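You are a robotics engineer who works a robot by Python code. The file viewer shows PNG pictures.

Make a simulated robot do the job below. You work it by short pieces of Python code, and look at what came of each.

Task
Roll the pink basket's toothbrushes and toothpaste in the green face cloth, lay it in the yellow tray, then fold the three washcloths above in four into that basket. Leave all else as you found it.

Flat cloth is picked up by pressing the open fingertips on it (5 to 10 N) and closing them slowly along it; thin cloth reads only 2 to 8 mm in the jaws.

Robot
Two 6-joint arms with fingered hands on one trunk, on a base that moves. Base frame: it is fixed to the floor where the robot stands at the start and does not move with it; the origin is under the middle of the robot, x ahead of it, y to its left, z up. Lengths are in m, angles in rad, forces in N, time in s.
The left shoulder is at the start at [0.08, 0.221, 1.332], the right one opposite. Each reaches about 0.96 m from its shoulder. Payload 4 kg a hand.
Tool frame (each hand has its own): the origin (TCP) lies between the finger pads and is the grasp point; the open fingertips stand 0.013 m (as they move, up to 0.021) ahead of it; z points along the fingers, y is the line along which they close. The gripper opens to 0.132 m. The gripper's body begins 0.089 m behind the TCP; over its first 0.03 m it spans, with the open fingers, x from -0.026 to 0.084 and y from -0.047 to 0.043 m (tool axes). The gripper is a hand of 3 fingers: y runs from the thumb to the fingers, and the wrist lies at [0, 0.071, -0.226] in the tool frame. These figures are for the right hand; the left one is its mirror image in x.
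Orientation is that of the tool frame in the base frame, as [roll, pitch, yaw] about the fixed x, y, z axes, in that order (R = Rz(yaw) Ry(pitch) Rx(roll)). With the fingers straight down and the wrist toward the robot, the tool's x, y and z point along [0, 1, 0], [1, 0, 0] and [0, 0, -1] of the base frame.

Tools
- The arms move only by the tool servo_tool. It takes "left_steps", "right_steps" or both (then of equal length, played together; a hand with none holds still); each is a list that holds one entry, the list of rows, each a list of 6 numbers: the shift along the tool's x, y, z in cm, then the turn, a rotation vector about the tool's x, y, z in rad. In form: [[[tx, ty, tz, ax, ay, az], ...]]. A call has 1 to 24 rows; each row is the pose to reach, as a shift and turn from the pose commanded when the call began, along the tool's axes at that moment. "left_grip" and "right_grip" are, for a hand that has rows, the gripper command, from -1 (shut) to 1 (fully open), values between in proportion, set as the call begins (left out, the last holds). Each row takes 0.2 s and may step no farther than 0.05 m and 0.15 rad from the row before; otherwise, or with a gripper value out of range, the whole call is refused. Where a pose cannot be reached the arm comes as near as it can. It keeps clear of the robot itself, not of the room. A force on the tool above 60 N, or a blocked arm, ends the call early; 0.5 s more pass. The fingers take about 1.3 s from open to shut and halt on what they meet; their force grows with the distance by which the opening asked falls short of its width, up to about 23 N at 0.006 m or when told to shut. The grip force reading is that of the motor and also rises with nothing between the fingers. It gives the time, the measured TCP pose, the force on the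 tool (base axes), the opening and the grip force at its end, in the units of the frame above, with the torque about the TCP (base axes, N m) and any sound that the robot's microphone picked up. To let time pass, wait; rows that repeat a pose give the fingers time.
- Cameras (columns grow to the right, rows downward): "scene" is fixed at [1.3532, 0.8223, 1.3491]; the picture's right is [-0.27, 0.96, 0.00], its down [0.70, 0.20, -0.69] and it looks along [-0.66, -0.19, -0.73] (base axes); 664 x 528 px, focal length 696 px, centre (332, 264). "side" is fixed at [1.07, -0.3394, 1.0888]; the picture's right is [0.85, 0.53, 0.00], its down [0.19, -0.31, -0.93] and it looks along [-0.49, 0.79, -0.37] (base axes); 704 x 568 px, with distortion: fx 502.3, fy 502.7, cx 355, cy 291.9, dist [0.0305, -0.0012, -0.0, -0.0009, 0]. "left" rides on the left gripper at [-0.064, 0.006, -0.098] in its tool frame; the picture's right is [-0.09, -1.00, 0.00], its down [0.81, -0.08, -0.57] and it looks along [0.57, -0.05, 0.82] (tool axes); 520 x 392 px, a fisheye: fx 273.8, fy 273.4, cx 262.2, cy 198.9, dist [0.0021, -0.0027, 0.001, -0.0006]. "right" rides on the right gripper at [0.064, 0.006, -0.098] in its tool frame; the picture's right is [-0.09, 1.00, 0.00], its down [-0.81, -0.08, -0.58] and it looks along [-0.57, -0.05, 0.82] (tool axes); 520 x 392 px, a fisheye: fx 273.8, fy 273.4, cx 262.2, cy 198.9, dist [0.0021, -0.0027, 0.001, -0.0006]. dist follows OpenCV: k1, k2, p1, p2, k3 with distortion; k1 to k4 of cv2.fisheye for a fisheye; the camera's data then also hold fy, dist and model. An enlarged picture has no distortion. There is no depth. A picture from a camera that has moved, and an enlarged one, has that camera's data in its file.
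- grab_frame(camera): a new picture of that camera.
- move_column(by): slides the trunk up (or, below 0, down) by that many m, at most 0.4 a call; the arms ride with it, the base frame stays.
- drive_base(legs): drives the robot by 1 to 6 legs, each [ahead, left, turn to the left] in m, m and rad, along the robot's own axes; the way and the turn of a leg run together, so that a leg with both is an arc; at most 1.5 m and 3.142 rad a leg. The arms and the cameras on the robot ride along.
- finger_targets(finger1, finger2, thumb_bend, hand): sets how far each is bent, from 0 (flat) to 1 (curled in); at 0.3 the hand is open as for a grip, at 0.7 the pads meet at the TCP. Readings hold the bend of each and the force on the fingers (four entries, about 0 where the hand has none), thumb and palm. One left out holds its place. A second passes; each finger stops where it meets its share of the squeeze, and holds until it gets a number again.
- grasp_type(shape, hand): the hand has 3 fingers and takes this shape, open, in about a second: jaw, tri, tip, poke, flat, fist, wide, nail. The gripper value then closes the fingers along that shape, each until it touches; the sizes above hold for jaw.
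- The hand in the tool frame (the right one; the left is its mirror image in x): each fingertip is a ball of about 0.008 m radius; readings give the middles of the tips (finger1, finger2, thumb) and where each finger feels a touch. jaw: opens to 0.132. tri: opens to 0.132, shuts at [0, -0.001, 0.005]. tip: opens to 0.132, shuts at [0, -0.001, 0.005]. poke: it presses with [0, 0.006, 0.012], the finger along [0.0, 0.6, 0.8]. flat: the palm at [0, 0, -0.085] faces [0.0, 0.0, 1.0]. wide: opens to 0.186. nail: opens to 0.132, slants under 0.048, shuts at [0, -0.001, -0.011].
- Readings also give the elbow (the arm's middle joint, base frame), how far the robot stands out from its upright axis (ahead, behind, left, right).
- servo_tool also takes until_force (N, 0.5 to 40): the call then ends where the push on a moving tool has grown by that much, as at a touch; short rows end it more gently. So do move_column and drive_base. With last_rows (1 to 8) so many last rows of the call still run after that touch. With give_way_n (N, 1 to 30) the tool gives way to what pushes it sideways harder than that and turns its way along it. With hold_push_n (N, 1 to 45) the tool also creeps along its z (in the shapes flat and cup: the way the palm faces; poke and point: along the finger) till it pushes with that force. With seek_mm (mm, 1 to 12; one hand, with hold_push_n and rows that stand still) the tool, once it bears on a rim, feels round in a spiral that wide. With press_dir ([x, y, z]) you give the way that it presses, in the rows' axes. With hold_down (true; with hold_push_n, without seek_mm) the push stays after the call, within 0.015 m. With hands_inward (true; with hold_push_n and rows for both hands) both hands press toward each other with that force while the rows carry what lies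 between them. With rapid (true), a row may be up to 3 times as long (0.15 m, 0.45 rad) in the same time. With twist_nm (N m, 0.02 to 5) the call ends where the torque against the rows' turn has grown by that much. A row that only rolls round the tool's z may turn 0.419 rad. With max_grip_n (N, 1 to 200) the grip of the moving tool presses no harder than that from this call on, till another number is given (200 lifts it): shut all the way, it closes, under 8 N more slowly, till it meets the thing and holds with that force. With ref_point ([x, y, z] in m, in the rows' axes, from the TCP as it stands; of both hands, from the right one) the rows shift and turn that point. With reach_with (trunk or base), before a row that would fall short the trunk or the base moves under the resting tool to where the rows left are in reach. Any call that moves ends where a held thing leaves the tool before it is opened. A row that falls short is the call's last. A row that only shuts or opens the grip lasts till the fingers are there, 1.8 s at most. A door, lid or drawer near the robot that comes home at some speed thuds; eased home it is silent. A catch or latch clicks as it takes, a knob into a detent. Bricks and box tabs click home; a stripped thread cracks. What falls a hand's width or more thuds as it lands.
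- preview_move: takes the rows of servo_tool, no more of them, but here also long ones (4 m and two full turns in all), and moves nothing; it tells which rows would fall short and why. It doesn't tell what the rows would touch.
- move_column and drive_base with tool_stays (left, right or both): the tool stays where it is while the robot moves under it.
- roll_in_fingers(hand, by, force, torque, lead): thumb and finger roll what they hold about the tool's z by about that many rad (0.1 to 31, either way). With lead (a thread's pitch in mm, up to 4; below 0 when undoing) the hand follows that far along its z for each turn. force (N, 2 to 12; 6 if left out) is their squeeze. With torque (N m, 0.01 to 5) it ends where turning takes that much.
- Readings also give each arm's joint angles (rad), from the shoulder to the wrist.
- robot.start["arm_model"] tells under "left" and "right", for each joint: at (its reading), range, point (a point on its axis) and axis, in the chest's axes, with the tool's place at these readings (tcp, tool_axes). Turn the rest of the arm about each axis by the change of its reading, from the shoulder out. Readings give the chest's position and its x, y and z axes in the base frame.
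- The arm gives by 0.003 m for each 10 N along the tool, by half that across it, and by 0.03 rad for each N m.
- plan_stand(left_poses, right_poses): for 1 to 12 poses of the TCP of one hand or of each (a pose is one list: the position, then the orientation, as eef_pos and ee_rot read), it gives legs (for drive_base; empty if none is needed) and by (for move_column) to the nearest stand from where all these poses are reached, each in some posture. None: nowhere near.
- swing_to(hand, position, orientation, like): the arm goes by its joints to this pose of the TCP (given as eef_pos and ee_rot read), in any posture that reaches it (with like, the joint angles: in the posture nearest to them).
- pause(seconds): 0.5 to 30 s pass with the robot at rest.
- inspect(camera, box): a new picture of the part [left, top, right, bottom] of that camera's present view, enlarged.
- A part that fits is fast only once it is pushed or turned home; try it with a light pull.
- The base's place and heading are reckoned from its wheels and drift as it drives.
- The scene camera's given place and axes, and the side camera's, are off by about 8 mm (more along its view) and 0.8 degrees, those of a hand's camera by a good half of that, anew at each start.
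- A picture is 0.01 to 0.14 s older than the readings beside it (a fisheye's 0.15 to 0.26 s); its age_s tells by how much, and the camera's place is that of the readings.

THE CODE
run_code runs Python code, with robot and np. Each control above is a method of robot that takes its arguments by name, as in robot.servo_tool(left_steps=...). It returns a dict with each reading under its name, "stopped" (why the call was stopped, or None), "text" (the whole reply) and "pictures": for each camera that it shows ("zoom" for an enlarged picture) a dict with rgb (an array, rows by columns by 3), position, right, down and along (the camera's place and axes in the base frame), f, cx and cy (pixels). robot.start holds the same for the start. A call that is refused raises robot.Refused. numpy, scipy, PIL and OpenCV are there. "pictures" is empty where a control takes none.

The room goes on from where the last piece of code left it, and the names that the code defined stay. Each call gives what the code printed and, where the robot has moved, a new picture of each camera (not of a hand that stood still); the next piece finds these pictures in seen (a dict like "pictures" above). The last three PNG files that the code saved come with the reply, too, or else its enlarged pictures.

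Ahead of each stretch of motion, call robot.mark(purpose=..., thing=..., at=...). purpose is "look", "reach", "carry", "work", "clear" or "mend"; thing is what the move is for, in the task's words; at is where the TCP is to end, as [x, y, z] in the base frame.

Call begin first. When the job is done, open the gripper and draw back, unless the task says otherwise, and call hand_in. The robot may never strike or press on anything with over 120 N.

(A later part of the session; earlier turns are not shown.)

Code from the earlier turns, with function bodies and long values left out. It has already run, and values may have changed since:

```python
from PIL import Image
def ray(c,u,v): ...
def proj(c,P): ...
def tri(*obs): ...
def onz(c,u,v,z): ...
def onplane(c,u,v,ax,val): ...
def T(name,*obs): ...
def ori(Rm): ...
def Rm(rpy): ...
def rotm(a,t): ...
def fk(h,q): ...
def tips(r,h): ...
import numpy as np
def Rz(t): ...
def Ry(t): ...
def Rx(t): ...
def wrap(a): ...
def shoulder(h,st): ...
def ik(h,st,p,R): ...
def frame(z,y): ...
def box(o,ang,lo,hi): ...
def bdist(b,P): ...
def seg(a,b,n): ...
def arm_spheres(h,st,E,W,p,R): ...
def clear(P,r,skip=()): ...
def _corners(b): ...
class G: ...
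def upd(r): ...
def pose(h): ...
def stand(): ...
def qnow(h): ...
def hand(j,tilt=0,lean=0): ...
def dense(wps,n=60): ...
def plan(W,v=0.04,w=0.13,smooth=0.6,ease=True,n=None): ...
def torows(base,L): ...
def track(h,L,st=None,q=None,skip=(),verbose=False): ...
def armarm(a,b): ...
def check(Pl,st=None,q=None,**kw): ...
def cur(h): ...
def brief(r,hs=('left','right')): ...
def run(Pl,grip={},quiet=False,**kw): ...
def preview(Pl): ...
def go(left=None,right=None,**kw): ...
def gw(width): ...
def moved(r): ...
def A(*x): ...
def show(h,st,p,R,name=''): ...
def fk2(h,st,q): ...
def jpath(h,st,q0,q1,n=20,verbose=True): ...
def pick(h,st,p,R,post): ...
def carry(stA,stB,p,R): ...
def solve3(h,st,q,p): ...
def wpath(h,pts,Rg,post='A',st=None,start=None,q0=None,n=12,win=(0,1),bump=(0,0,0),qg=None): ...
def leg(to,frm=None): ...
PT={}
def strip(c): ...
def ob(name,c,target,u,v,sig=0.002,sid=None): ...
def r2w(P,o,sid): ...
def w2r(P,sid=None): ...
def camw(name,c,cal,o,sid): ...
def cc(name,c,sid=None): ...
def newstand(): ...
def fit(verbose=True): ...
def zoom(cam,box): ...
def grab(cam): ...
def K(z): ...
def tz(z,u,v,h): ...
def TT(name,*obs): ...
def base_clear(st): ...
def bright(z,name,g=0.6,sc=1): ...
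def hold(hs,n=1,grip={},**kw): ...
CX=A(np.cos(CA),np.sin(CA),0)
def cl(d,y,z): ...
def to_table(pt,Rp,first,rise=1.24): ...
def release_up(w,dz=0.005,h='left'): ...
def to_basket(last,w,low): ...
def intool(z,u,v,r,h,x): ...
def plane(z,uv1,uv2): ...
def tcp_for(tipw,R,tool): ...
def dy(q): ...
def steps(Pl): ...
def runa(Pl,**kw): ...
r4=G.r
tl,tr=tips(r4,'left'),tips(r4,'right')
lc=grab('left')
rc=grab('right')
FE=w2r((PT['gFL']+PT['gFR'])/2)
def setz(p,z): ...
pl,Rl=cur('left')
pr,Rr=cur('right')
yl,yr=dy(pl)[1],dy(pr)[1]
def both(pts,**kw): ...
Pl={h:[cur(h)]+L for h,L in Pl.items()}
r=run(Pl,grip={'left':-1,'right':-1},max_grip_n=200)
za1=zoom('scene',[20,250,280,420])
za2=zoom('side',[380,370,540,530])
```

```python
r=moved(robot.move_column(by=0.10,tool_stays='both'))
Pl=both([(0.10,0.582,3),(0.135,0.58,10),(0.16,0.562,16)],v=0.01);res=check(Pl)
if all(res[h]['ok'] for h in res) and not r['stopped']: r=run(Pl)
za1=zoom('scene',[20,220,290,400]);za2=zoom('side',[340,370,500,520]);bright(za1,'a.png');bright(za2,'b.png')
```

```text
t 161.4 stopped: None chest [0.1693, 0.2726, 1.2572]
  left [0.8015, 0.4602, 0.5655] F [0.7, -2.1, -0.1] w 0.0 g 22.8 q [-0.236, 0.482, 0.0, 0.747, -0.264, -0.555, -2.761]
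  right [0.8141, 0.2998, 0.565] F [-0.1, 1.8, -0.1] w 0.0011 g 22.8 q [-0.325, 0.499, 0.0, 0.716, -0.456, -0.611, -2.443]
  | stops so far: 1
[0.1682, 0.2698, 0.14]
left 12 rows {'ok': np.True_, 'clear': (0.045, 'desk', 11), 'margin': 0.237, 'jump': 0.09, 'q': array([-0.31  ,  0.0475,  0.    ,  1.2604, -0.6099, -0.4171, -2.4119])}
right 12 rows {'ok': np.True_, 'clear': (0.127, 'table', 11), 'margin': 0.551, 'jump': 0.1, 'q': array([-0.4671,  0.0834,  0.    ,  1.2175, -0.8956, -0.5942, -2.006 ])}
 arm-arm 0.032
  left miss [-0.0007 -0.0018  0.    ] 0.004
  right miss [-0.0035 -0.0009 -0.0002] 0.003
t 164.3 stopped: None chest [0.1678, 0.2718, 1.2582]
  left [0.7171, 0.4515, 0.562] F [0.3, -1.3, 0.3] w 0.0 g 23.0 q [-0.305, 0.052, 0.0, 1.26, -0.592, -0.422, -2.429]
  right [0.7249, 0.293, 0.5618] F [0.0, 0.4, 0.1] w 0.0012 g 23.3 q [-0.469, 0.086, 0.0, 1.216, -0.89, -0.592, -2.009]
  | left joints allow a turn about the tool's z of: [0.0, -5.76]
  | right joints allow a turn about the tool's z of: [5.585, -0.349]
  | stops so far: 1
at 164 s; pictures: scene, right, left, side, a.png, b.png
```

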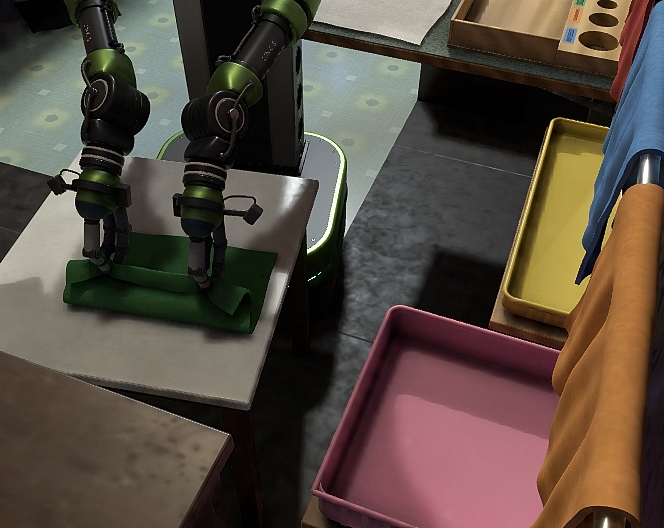

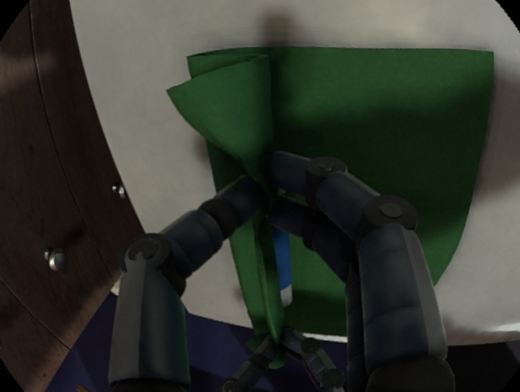

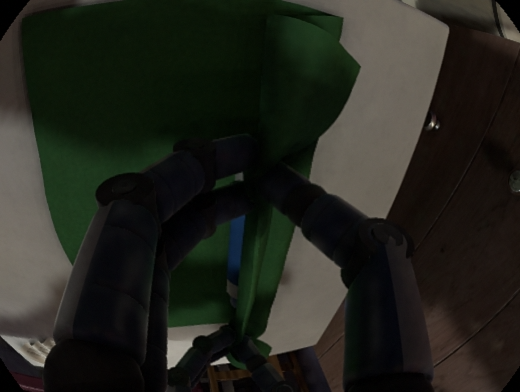

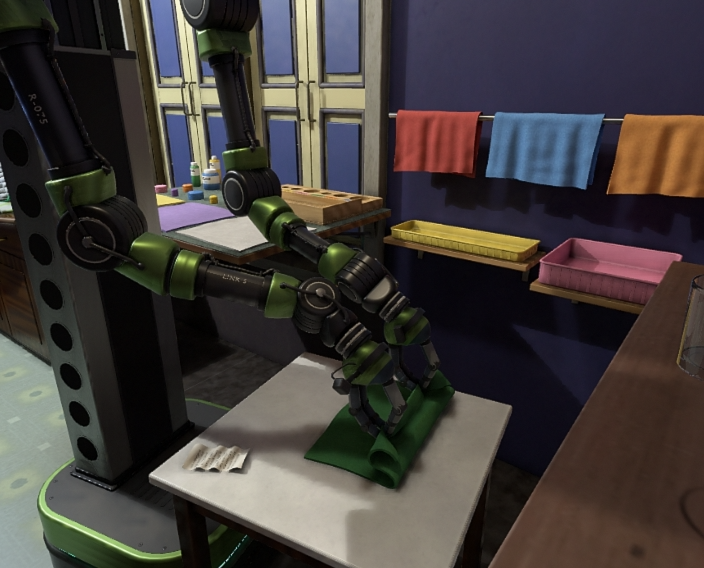

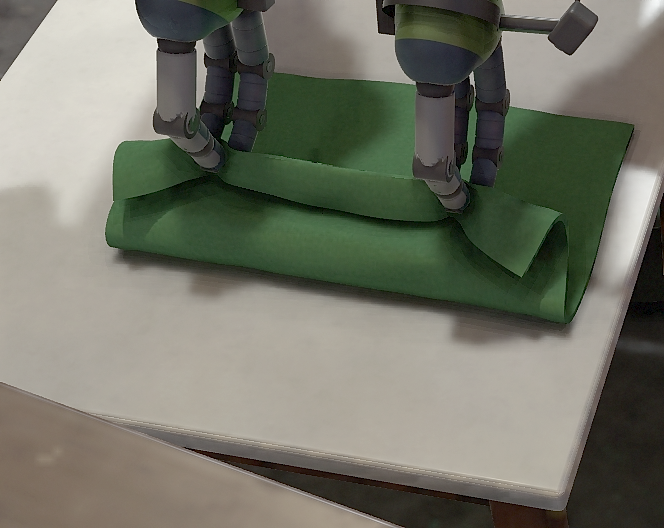

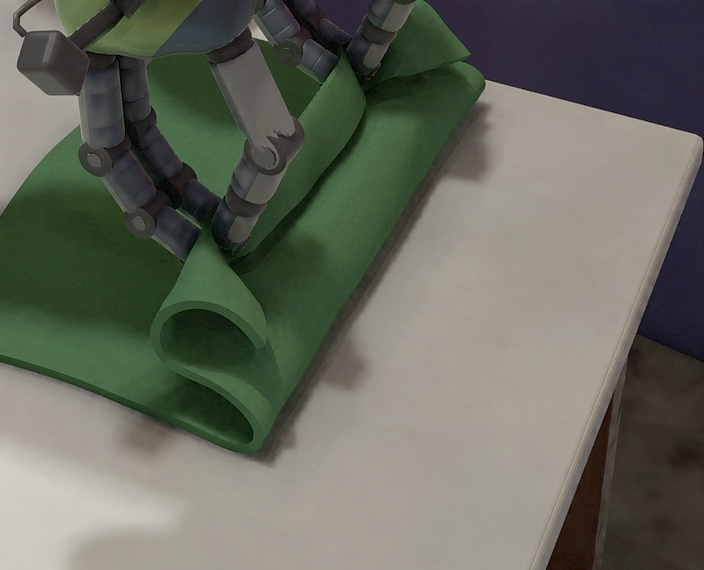

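```python
Pl=both([(0.168,0.546,16)],v=0.006);r=run(Pl,quiet=True)
Pl=both([(0.170,0.547,15),(0.185,0.551,12),(0.225,0.548,5),(0.235,0.575,0)],v=0.009)
Pl={h:[cur(h)]*2+L for h,L in Pl.items()};res=check(Pl)
if all(res[h]['ok'] for h in res) and res['left']['clear'][0]>0.02: r=run(Pl,grip={'left':gw(0.045),'right':gw(0.045)})
za1=zoom('scene',[20,200,290,380]);za2=zoom('side',[310,370,470,520]);bright(za1,'a.png');bright(za2,'b.png')
```

```text
left 14 rows {'ok': np.True_, 'clear': (0.041, 'desk', 8), 'margin': 0.266, 'jump': 0.08, 'q': array([-0.3099, -0.0278,  0.    ,  1.4681, -0.2593, -0.778 , -2.7355])}
right 14 rows {'ok': np.True_, 'clear': (0.111, 'table', 1), 'margin': 0.634, 'jump': 0.07, 'q': array([-0.4857,  0.0127,  0.    ,  1.4233, -0.471 , -0.878 , -2.3682])}
 arm-arm 0.032
  left miss [ 0.0005 -0.0006  0.0014] 0.003
  right miss [-0.0022 -0.0005  0.0015] 0.003
t 171.3 stopped: None chest [0.1677, 0.2718, 1.2582]
  left [0.6435, 0.4478, 0.5764] F [0.0, 0.1, -0.3] w 0.0474 g 0.0 q [-0.307, -0.03, 0.0, 1.477, -0.253, -0.784, -2.738]
  right [0.6514, 0.2884, 0.5765] F [-0.1, 0.3, 0.7] w 0.0461 g 0.0 q [-0.487, 0.007, 0.0, 1.435, -0.469, -0.88, -2.368]
  | left joints allow a turn about the tool's z of: [0.175, -5.934]
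  | right joints allow a turn about the tool's z of: [5.585, -0.349]
  | stops so far: 1
at 171 s; pictures: scene, right, left, side, a.png, b.png
```

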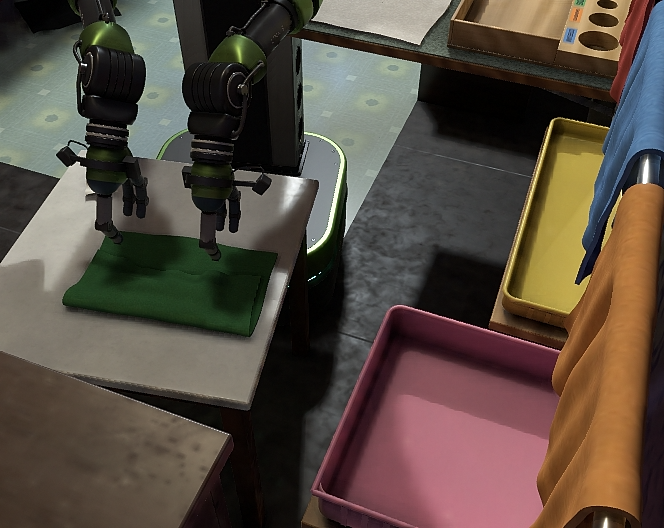

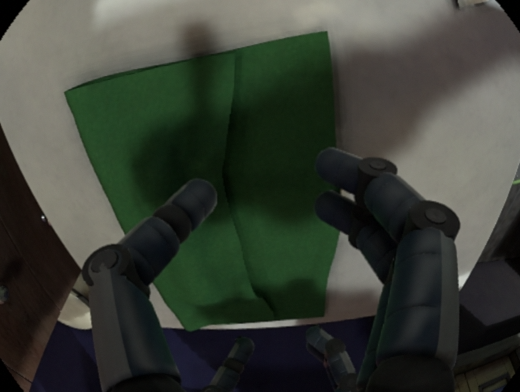

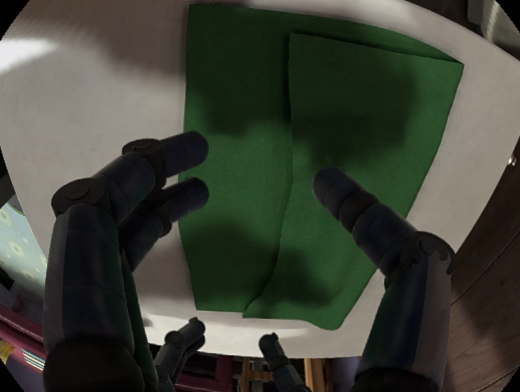

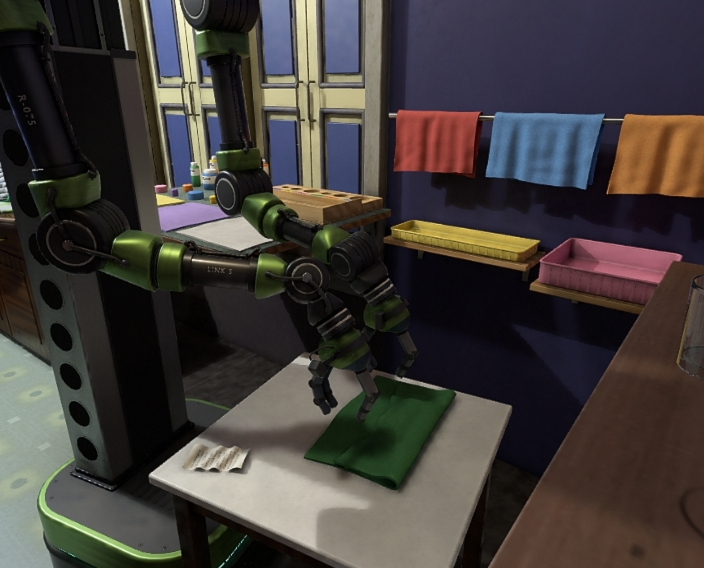

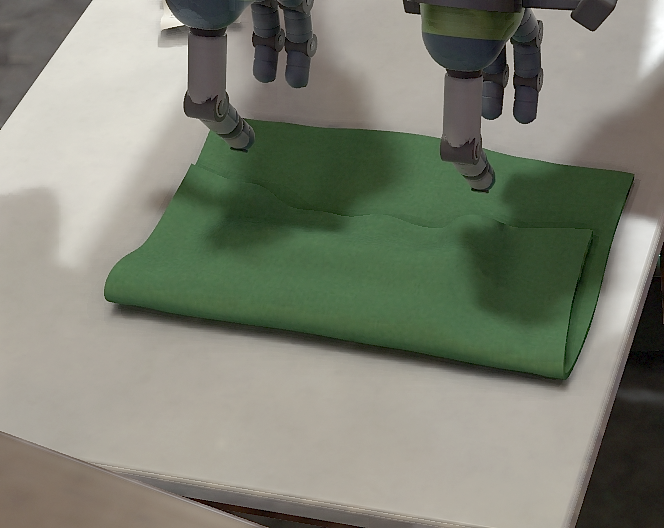

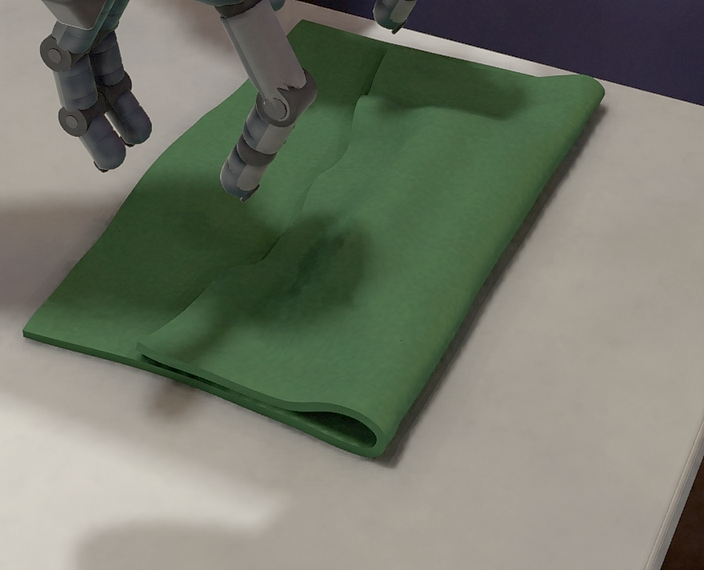

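```python
zr=zoom('right',[60,20,340,340]);zl_=zoom('left',[180,0,480,340]);zs=zoom('side',[330,440,420,500])
def stretch(z,name):
    g=z['rgb'][...,1].astype(float);m=(z['rgb'][...,1].astype(int)-z['rgb'][...,0])>8
    lo,hi=np.percentile(g[m],[1,99.5]);Image.fromarray(np.clip((g-lo)/(hi-lo)*255,0,255).astype(np.uint8)).save(name)
stretch(zr,'a.png');stretch(zl_,'b.png');bright(zs,'c.png',0.45)
for n,u,v,h in(('fold R',105,295,0.515),('fold mid',330,338,0.512),('fold L',567,377,0.512),('flap R',191,165,0.509),('flap mid',345,216,0.512),('flap L',592,229,0.509),('near R',247,120,0.504),('near L',634,174,0.504)): print(n,dy(tz(za1,u,v,h)))
```

```text
fold R [ 0.1031 -0.1456  0.515 ]
fold mid [0.1035 0.0056 0.512 ]
fold L [0.1063 0.1587 0.512 ]
flap R [ 0.227 -0.147  0.509]
flap mid [ 0.2027 -0.0244  0.512 ]
flap L [0.2297 0.1382 0.509 ]
near R [ 0.2812 -0.1312  0.504 ]
near L [0.2893 0.1503 0.504 ]
at 171 s; pictures: a.png, b.png, c.png
```

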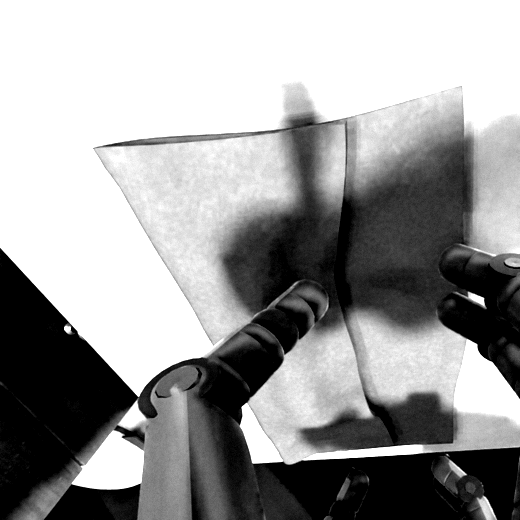

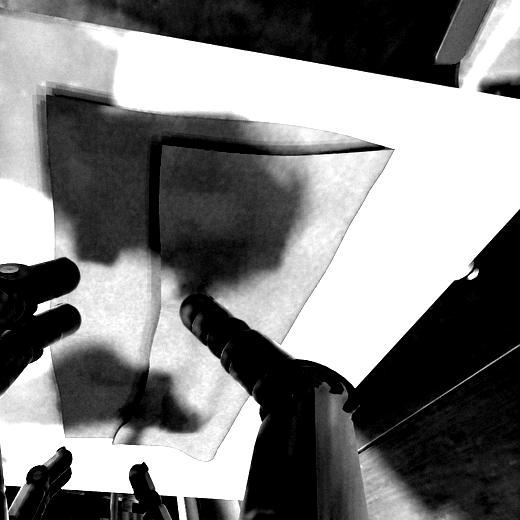

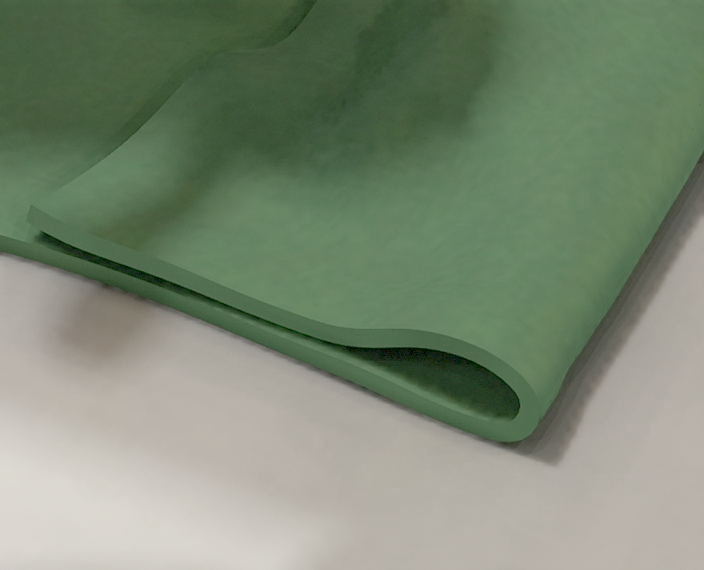

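```python
def HR(t,j=3.8): return Rz(np.radians(j))@Ry(-np.radians(t))@hand(0)
robot.mark(purpose='reach',thing='bundle in the green face cloth',at=cl(0.136,0.0,0.52).tolist())
Pl=go(left=[(A(0.69,0.53,0.62),hand(22,0,-4)),(A(0.745,0.615,0.66),hand(38,0,-10))],right=[(cl(0.18,-0.035,0.592),HR(-1)),(cl(0.136,0.0,0.585),HR(-3))],v=0.03)
res=check(Pl)
stL=stand()[:3]+(1.228,)
show('left',stL,A(0.745,0.615,0.63),hand(38,0,-10))
for d,z,t in((0.136,0.517,-3),(0.15,0.56,20),(0.18,0.565,45),(0.20,0.54,40)): show('right',stL,cl(d,0,z),HR(t))
if all(res[h]['ok'] for h in res) and res['left']['clear'][0]>0.02:
    r=run(Pl,grip={'right':gw(0.078),'left':gw(0.08)})
    r=moved(robot.move_column(by=-0.03))
zr=zoom('right',[100,20,420,340]);stretch(zr,'a.png')
```

```text
left 9 rows {'ok': np.True_, 'clear': (0.043, 'desk', 0), 'margin': 0.267, 'jump': 0.06, 'q': array([ 0.0806,  0.2137,  0.    ,  1.4148, -0.1947, -0.9347, -2.576 ])}
right 9 rows {'ok': np.True_, 'clear': (0.146, 'table', 0), 'margin': 0.626, 'jump': 0.09, 'q': array([-0.5055,  0.4326,  0.    ,  0.8914, -0.4693, -0.8175, -2.3267])}
 arm-arm 0.039
 d=0.595 
    [ 0.0806  0.2137  0.      1.4154 -0.1946 -0.9353 -2.5762] 0.43 0.033 desk
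 d=0.705 
    [-0.5055  0.5152  0.      0.6325 -0.565  -0.6638 -2.1975] 0.6 0.086 table
    [-0.5055  0.5152  0.      0.6325  2.5766  0.6638  0.9441] 0.29 0.086 table
 d=0.648 
    [-0.6301  0.2023  0.      1.1197 -1.051  -0.7025 -1.8135] 1.0 0.122 table
    [-0.6301  0.2023  0.      1.1197  2.0905  0.7025  1.3281] 0.77 0.122 table
 d=0.664 
    [-0.8     0.1034  0.      1.0107 -1.8329 -0.9122 -1.0553] 0.98 0.1 table
    [-0.8     0.1034  0.      1.0107  1.3087  0.9122  2.0863] 0.92 0.1 table
 d=0.667 
    [-0.8204  0.0988  0.      0.9916 -1.7411 -0.8935 -1.0915] 0.96 0.082 table
    [-0.8204  0.0988  0.      0.9916  1.4005  0.8935  2.0501] 0.95 0.082 table
  left miss [ 0.0013 -0.001   0.0003] 0.004
  right miss [-0.0027 -0.0006 -0.0011] 0.004
t 174.3 stopped: None chest [0.1693, 0.2734, 1.2574]
  left [0.7463, 0.614, 0.6603] F [0.7, -0.1, -0.9] w 0.0783 g 0.0 q [0.084, 0.213, 0.0, 1.424, -0.188, -0.941, -2.58]
  right [0.7442, 0.3771, 0.5839] F [0.5, 0.4, -0.4] w 0.0771 g 0.1 q [-0.508, 0.419, 0.0, 0.92, -0.463, -0.826, -2.334]
  | left joints allow a turn about the tool's z of: [0.175, -5.76]
  | right joints allow a turn about the tool's z of: [0.873, -0.349]
  | stops so far: 1
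t 175.5 stopped: None chest [0.1686, 0.2723, 1.2294]
  left [0.7442, 0.614, 0.6308] F [0.1, -0.1, -0.5] w 0.0783 g 0.2 q [0.084, 0.211, 0.0, 1.422, -0.19, -0.937, -2.578]
  right [0.7445, 0.3769, 0.5549] F [-0.5, -0.5, 0.4] w 0.0771 g 0.1 q [-0.508, 0.421, 0.0, 0.913, -0.466, -0.822, -2.332]
  | stops so far: 1
[0.1682, 0.2698, 0.14]
at 175 s; pictures: scene, right, left, side, a.png
```

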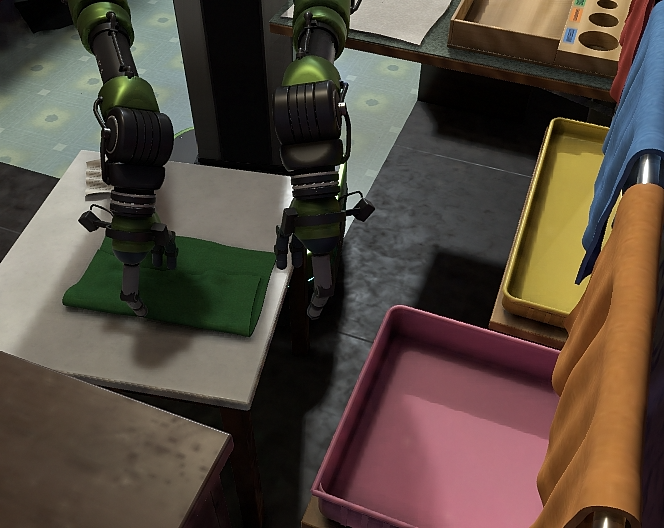

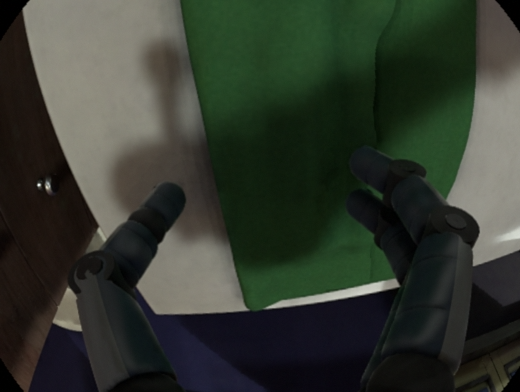

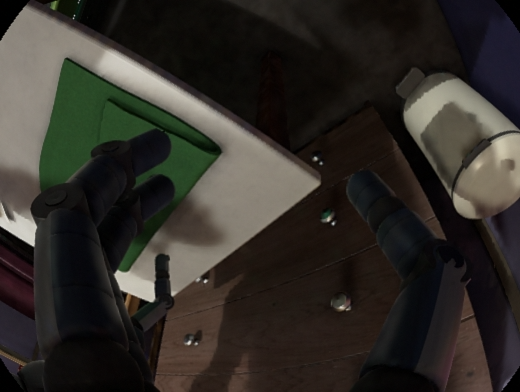

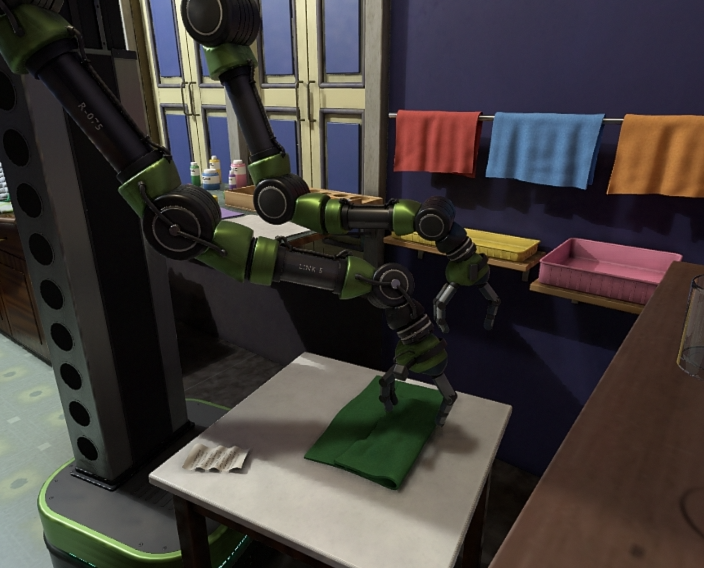

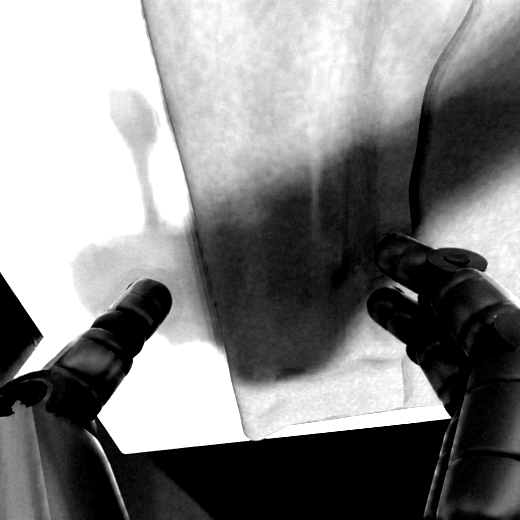

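```python
sc=zoom('scene',[60,230,290,350]);sd=zoom('side',[330,390,450,490]);stretch(sc,'b.png');stretch(sd,'c.png')
for n,u,v,h in(('rear',195,230,0.517),('ridge',315,200,0.533),('dark',345,240,0.53),('dark2',372,180,0.515),('edge',410,200,0.512),('edge',424,100,0.512),('edge',465,25,0.51)): print(n,dy(tz(zr,u,v,h)))
print(dy(tips(G.r,'right')[0]),dy(tips(G.r,'right')[2]))
```

```text
rear [ 0.1084 -0.0153  0.517 ]
ridge [ 0.16   -0.0289  0.533 ]
dark [ 0.1734 -0.0092  0.53  ]
dark2 [ 0.1878 -0.0287  0.515 ]
edge [ 0.2073 -0.017   0.512 ]
edge [ 0.206  -0.0563  0.512 ]
edge [ 0.2172 -0.0779  0.51  ]
[ 0.1856 -0.0127  0.552 ] [ 0.091  -0.0008  0.5483]
at 175 s; pictures: b.png, c.png
```

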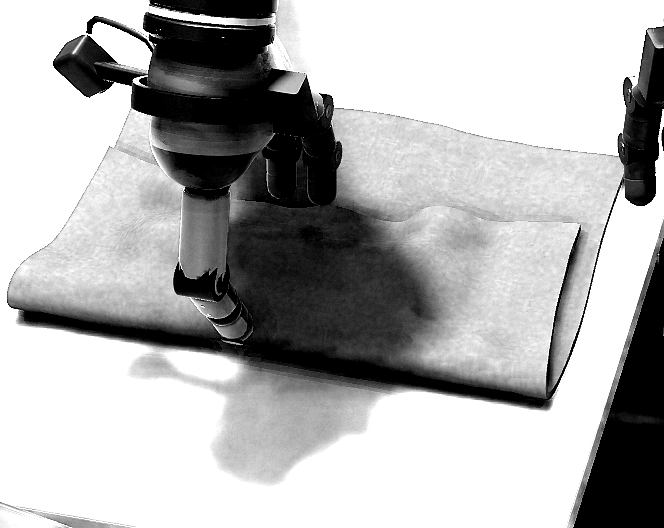

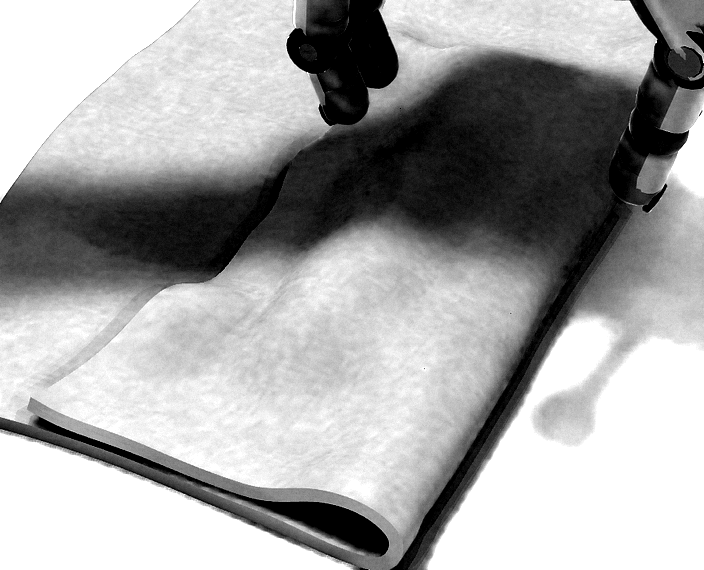

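```python
G.cmd={}
r=run(go(right=[(cl(0.143,0.0,0.543),HR(-2.5))],v=0.008,ease=False),quiet=True)
r=run(go(right=[(cl(0.143,0.0,0.5178),HR(-2.5))],v=0.005,ease=False,smooth=0),until_force=3.0);print([dy(t) for t in tips(r,'right')],r['right_finger forces'])
if pose('right')[0][2]<0.522:
    G.cmd={};r=hold('right',5,grip={'right':-1},max_grip_n=8);print([dy(t) for t in tips(r,'right')],r['right_finger forces'])
sc=zoom('scene',[50,220,290,360]);sd=zoom('side',[320,380,470,500]);bright(sc,'b.png');bright(sd,'c.png')
```

```text
right miss [ 0.0012 -0.0002  0.0016] 0.004
t 178.0 stopped: None chest [0.1687, 0.2724, 1.2294]
  right [0.7411, 0.377, 0.5194] F [0.2, -0.2, 1.1] w 0.0771 g 0.1 q [-0.515, 0.473, 0.0, 0.709, -0.555, -0.688, -2.21]
  | right joints allow a turn about the tool's z of: [0.524, -0.349]
  | stops so far: 1
[array([ 0.1889, -0.0124,  0.5162]), array([0.1887, 0.0112, 0.5167]), array([ 0.0944, -0.0004,  0.5132])] [0.0, 0.1, 0.0, 0.0, 0.1, 0.1]
  right miss [-0.0004 -0.0002 -0.0002] 0.003
t 180.0 stopped: None chest [0.1686, 0.2724, 1.2294]
  right [0.7407, 0.3768, 0.5192] F [-0.7, -0.1, 1.1] w 0.0537 g 7.9 q [-0.515, 0.475, 0.0, 0.709, -0.552, -0.688, -2.211]
  | right joints allow a turn about the tool's z of: [0.524, -0.349]
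  | stops so far: 1
[array([ 0.1797, -0.0131,  0.517 ]), array([0.1795, 0.0113, 0.516 ]), array([ 0.1086, -0.0005,  0.5138])] [0.0, 0.0, 0.0, 0.1, 0.0, 0.0]
at 180 s; pictures: scene, right, side, b.png, c.png
```

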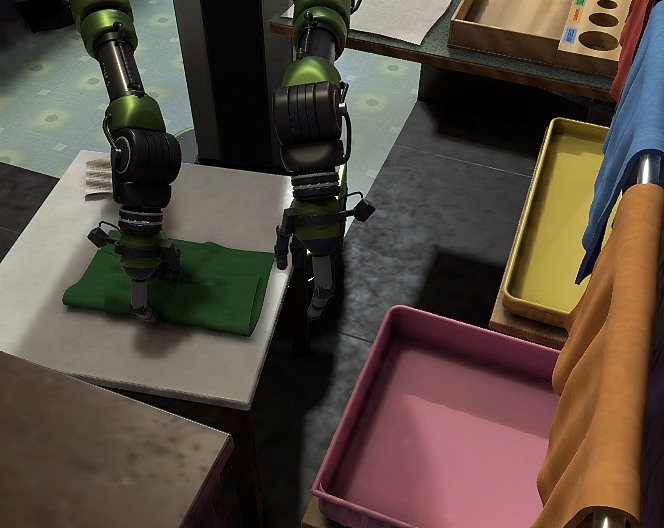

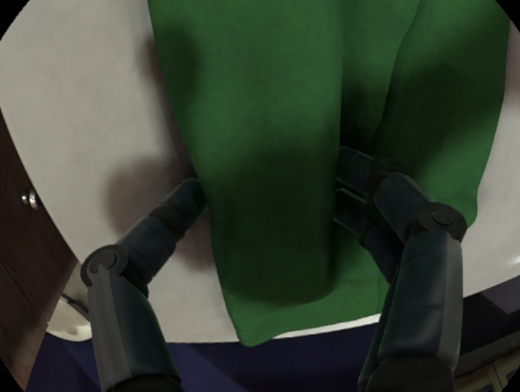

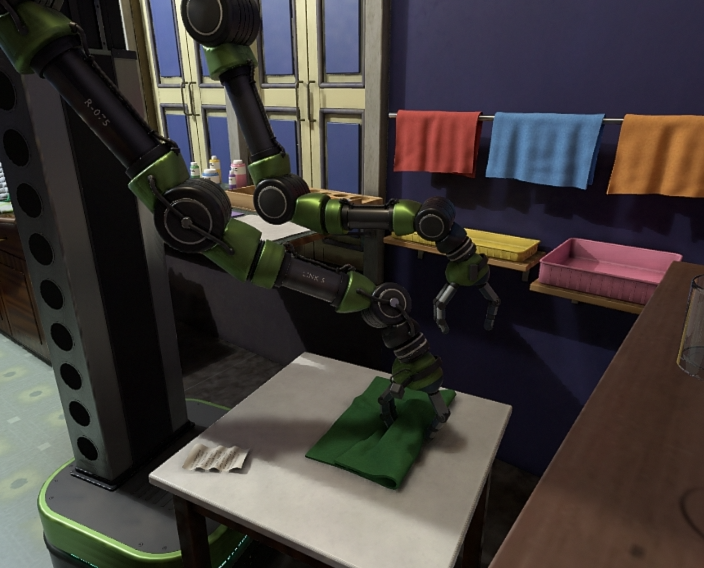

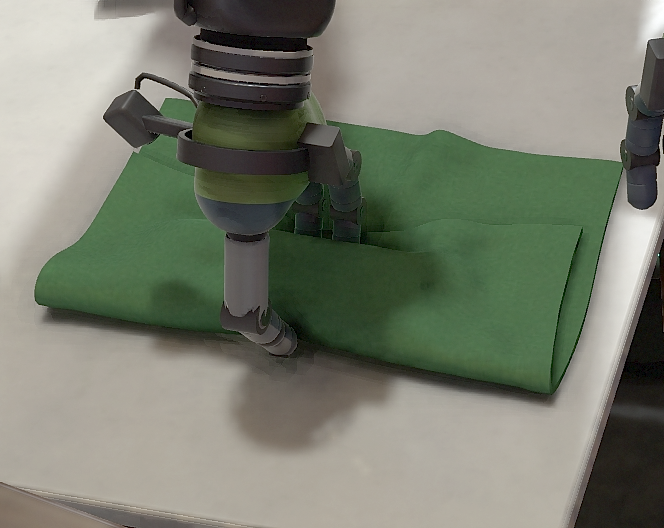

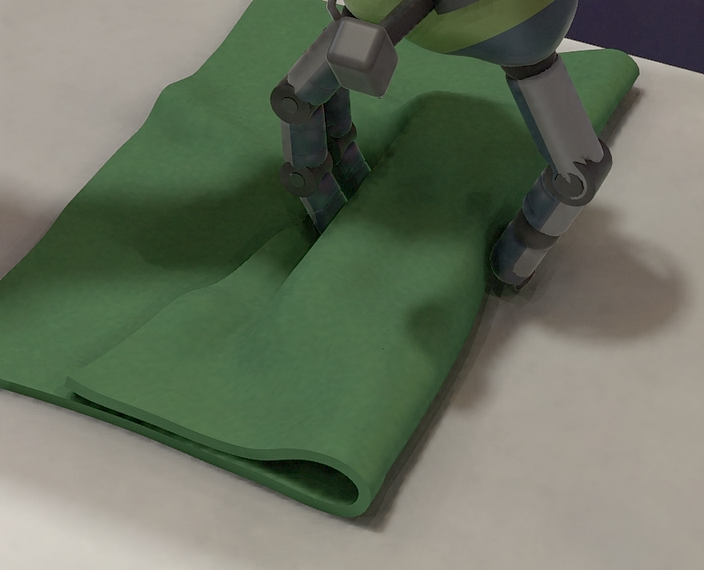

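```python
def byF(d,z,t,half=0.0355,y=0.0):
    a=np.radians(t);e=A(np.cos(a),-np.sin(a));zt=A(-np.sin(a),-np.cos(a));c=A(d,z)-half*e-0.0045*zt
    return (cl(c[0],y,c[1]),HR(t))
def byT(d,z,t,half,y=0.0): return byF(d,z,t,-half,y)
G.cmd={}
Pl=go(right=[byF(0.180,0.521,10),byF(0.183,0.533,26),byF(0.188,0.548,40),byF(0.195,0.555,50)],v=0.008,w=0.07);res=check(Pl)
r=run(Pl)
sc=zoom('scene',[50,200,290,360]);sd=zoom('side',[300,370,470,510]);bright(sc,'b.png');bright(sd,'c.png');zl_=zoom('left',[20,40,240,280]);bright(zl_,'a.png')
```

```text
right 15 rows {'ok': np.True_, 'clear': (0.09, 'table', 0), 'margin': 0.725, 'jump': 0.12, 'q': array([-0.8102,  0.0916,  0.    ,  1.0256, -1.9171, -0.9649, -1.0075])}
 arm-arm 0.134
  right miss [ 0.0002 -0.0001 -0.0023] 0.006
t 185.6 stopped: None chest [0.1682, 0.2722, 1.2294]
  right [0.7076, 0.375, 0.5828] F [0.2, 0.3, -1.9] w 0.0523 g 8.3 q [-0.813, 0.099, 0.0, 1.018, -1.915, -0.967, -1.012]
  | right joints allow a turn about the tool's z of: [5.061, -1.047]
  | stops so far: 1
at 186 s; pictures: scene, right, side, b.png, c.png, a.png
```

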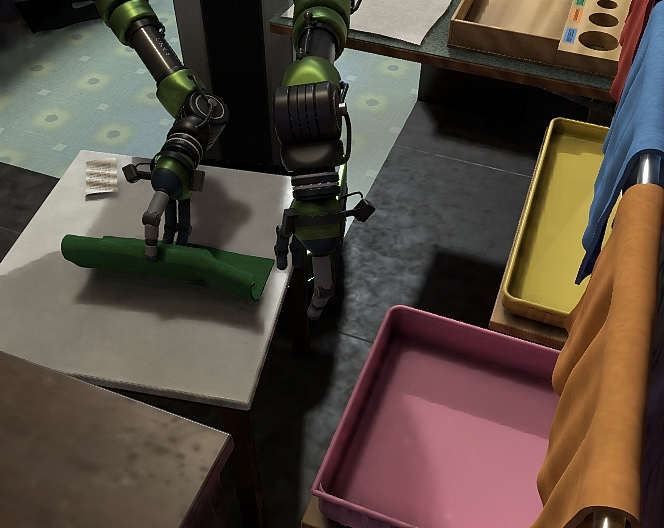

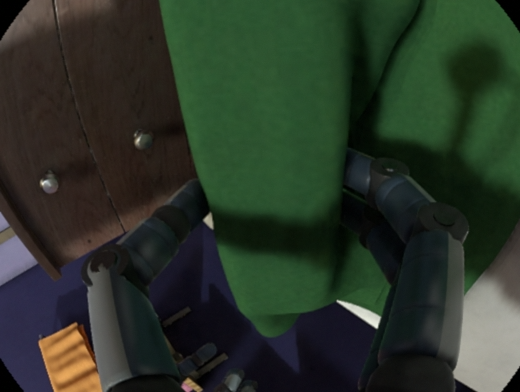

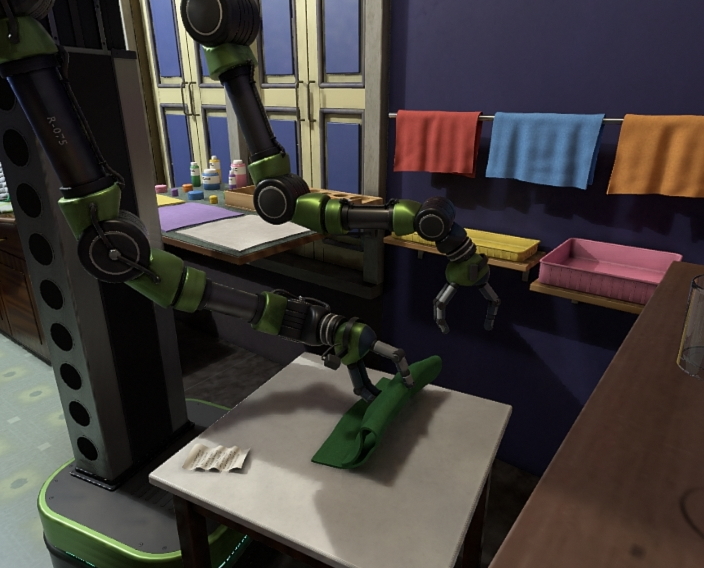

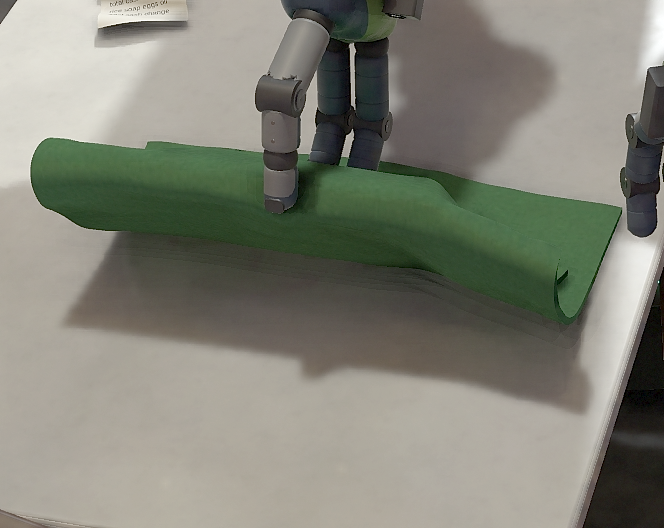

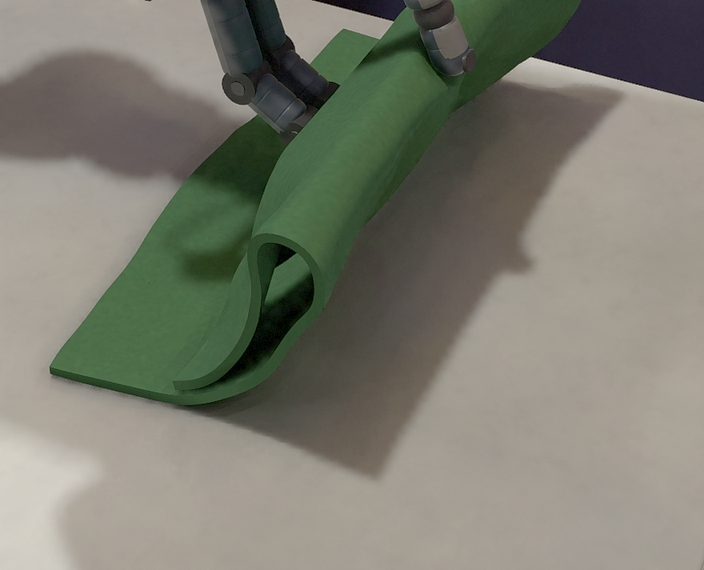

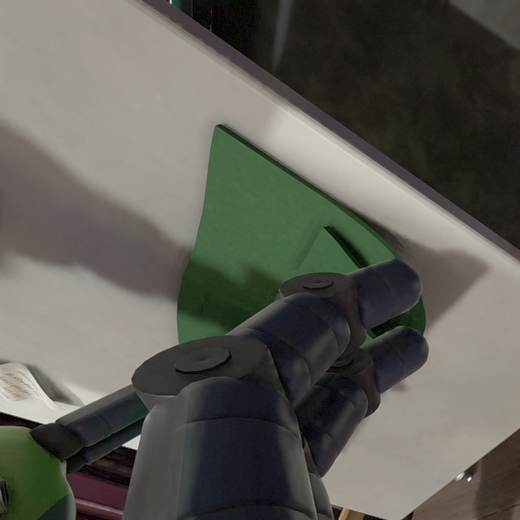

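```python
Pl=go(right=[byF(0.178,0.560,54),byF(0.176,0.545,54),byF(0.186,0.527,48),byF(0.197,0.520,30),byF(0.199,0.5165,8)],v=0.008,w=0.08);res=check(Pl)
Pl=go(right=[byF(0.186,0.545,52),byF(0.189,0.528,46),byF(0.197,0.520,30),byF(0.199,0.5165,12)],v=0.008,w=0.08);res=check(Pl)
sd0=zoom('scene',[170,240,290,330]);bright(sd0,'a.png',0.5);sd1=zoom('side',[320,420,400,480]);bright(sd1,'b.png',0.5);zr=zoom('right',[260,0,480,330]);bright(zr,'c.png',0.5)
print(dy(tz(sd,50,370,0.503)),dy(tz(sc,621,208,0.504)),dy(tz(sd,175,385,0.508)))
```

```text
right 17 rows {'ok': np.True_, 'clear': (0.089, 'table', 6), 'margin': 0.807, 'jump': 0.15, 'q': array([-0.5909,  0.2846,  0.    ,  0.9736, -0.7886, -0.7033, -2.0046])}
 arm-arm 0.14
right 13 rows {'ok': np.True_, 'clear': (0.092, 'table', 4), 'margin': 0.87, 'jump': 0.15, 'q': array([-0.6123,  0.2513,  0.    ,  1.0049, -0.9009, -0.691 , -1.9037])}
 arm-arm 0.14
[ 0.2647 -0.1518  0.503 ] [0.2737 0.1488 0.504 ] [ 0.2113 -0.1396  0.508 ]
at 186 s; pictures: a.png, b.png, c.png
```

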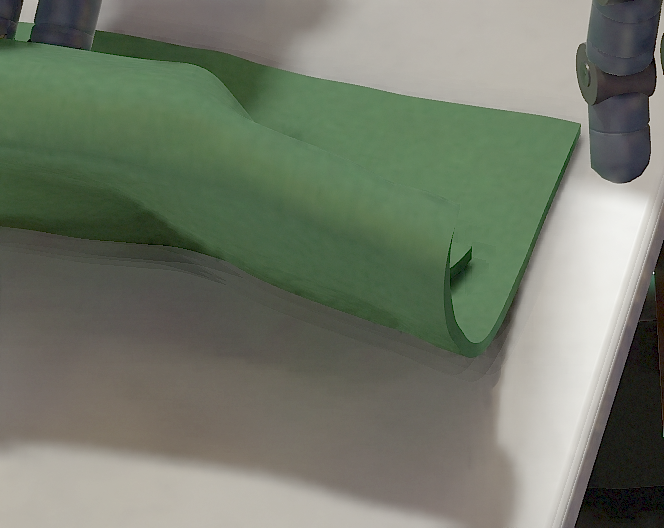

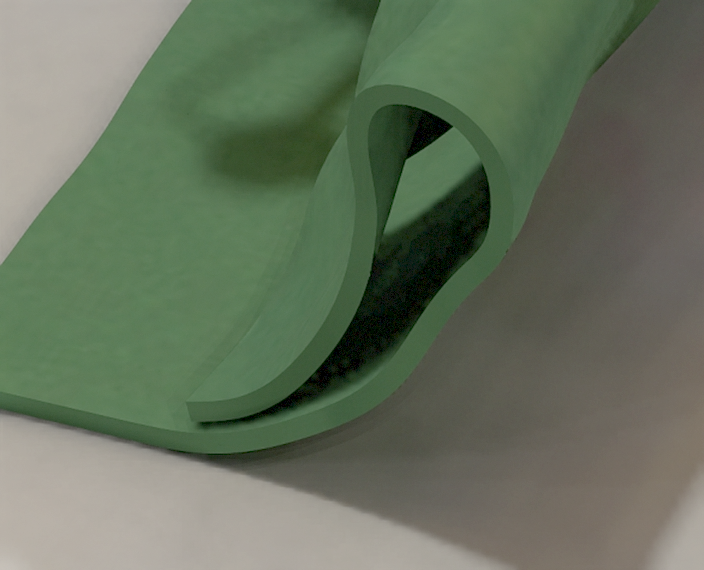

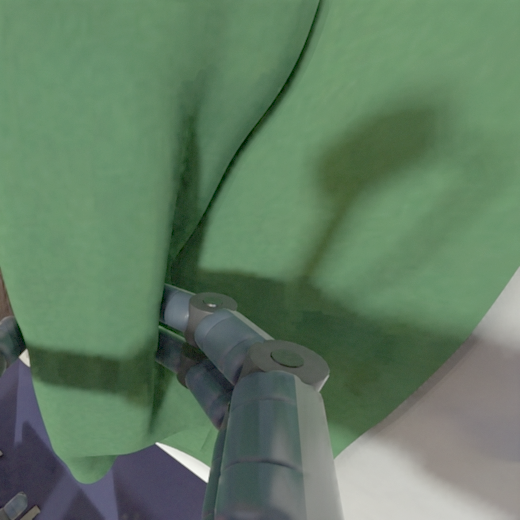

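```python
r=run(Pl,until_force=8.0);print([dy(t) for t in tips(r,'right')])
sc=zoom('scene',[50,200,290,360]);sd=zoom('side',[300,370,470,510]);bright(sc,'b.png');bright(sd,'c.png');zr=zoom('right',[200,0,480,340]);bright(zr,'a.png',0.5)
```

```text
right miss [-0.0001  0.0001 -0.0002] 0.008
t 189.0 stopped: None chest [0.1686, 0.2724, 1.2294]
  right [0.7177, 0.3759, 0.5281] F [0.1, -1.4, -0.4] w 0.0524 g 8.0 q [-0.618, 0.257, 0.0, 1.002, -0.909, -0.696, -1.901]
  | right joints allow a turn about the tool's z of: [1.396, -0.524]
  | stops so far: 1
[array([ 0.1992, -0.0119,  0.5157]), array([0.1991, 0.0118, 0.5155]), array([0.1329, 0.0005, 0.5305])]
at 189 s; pictures: scene, right, side, b.png, c.png, a.png
```

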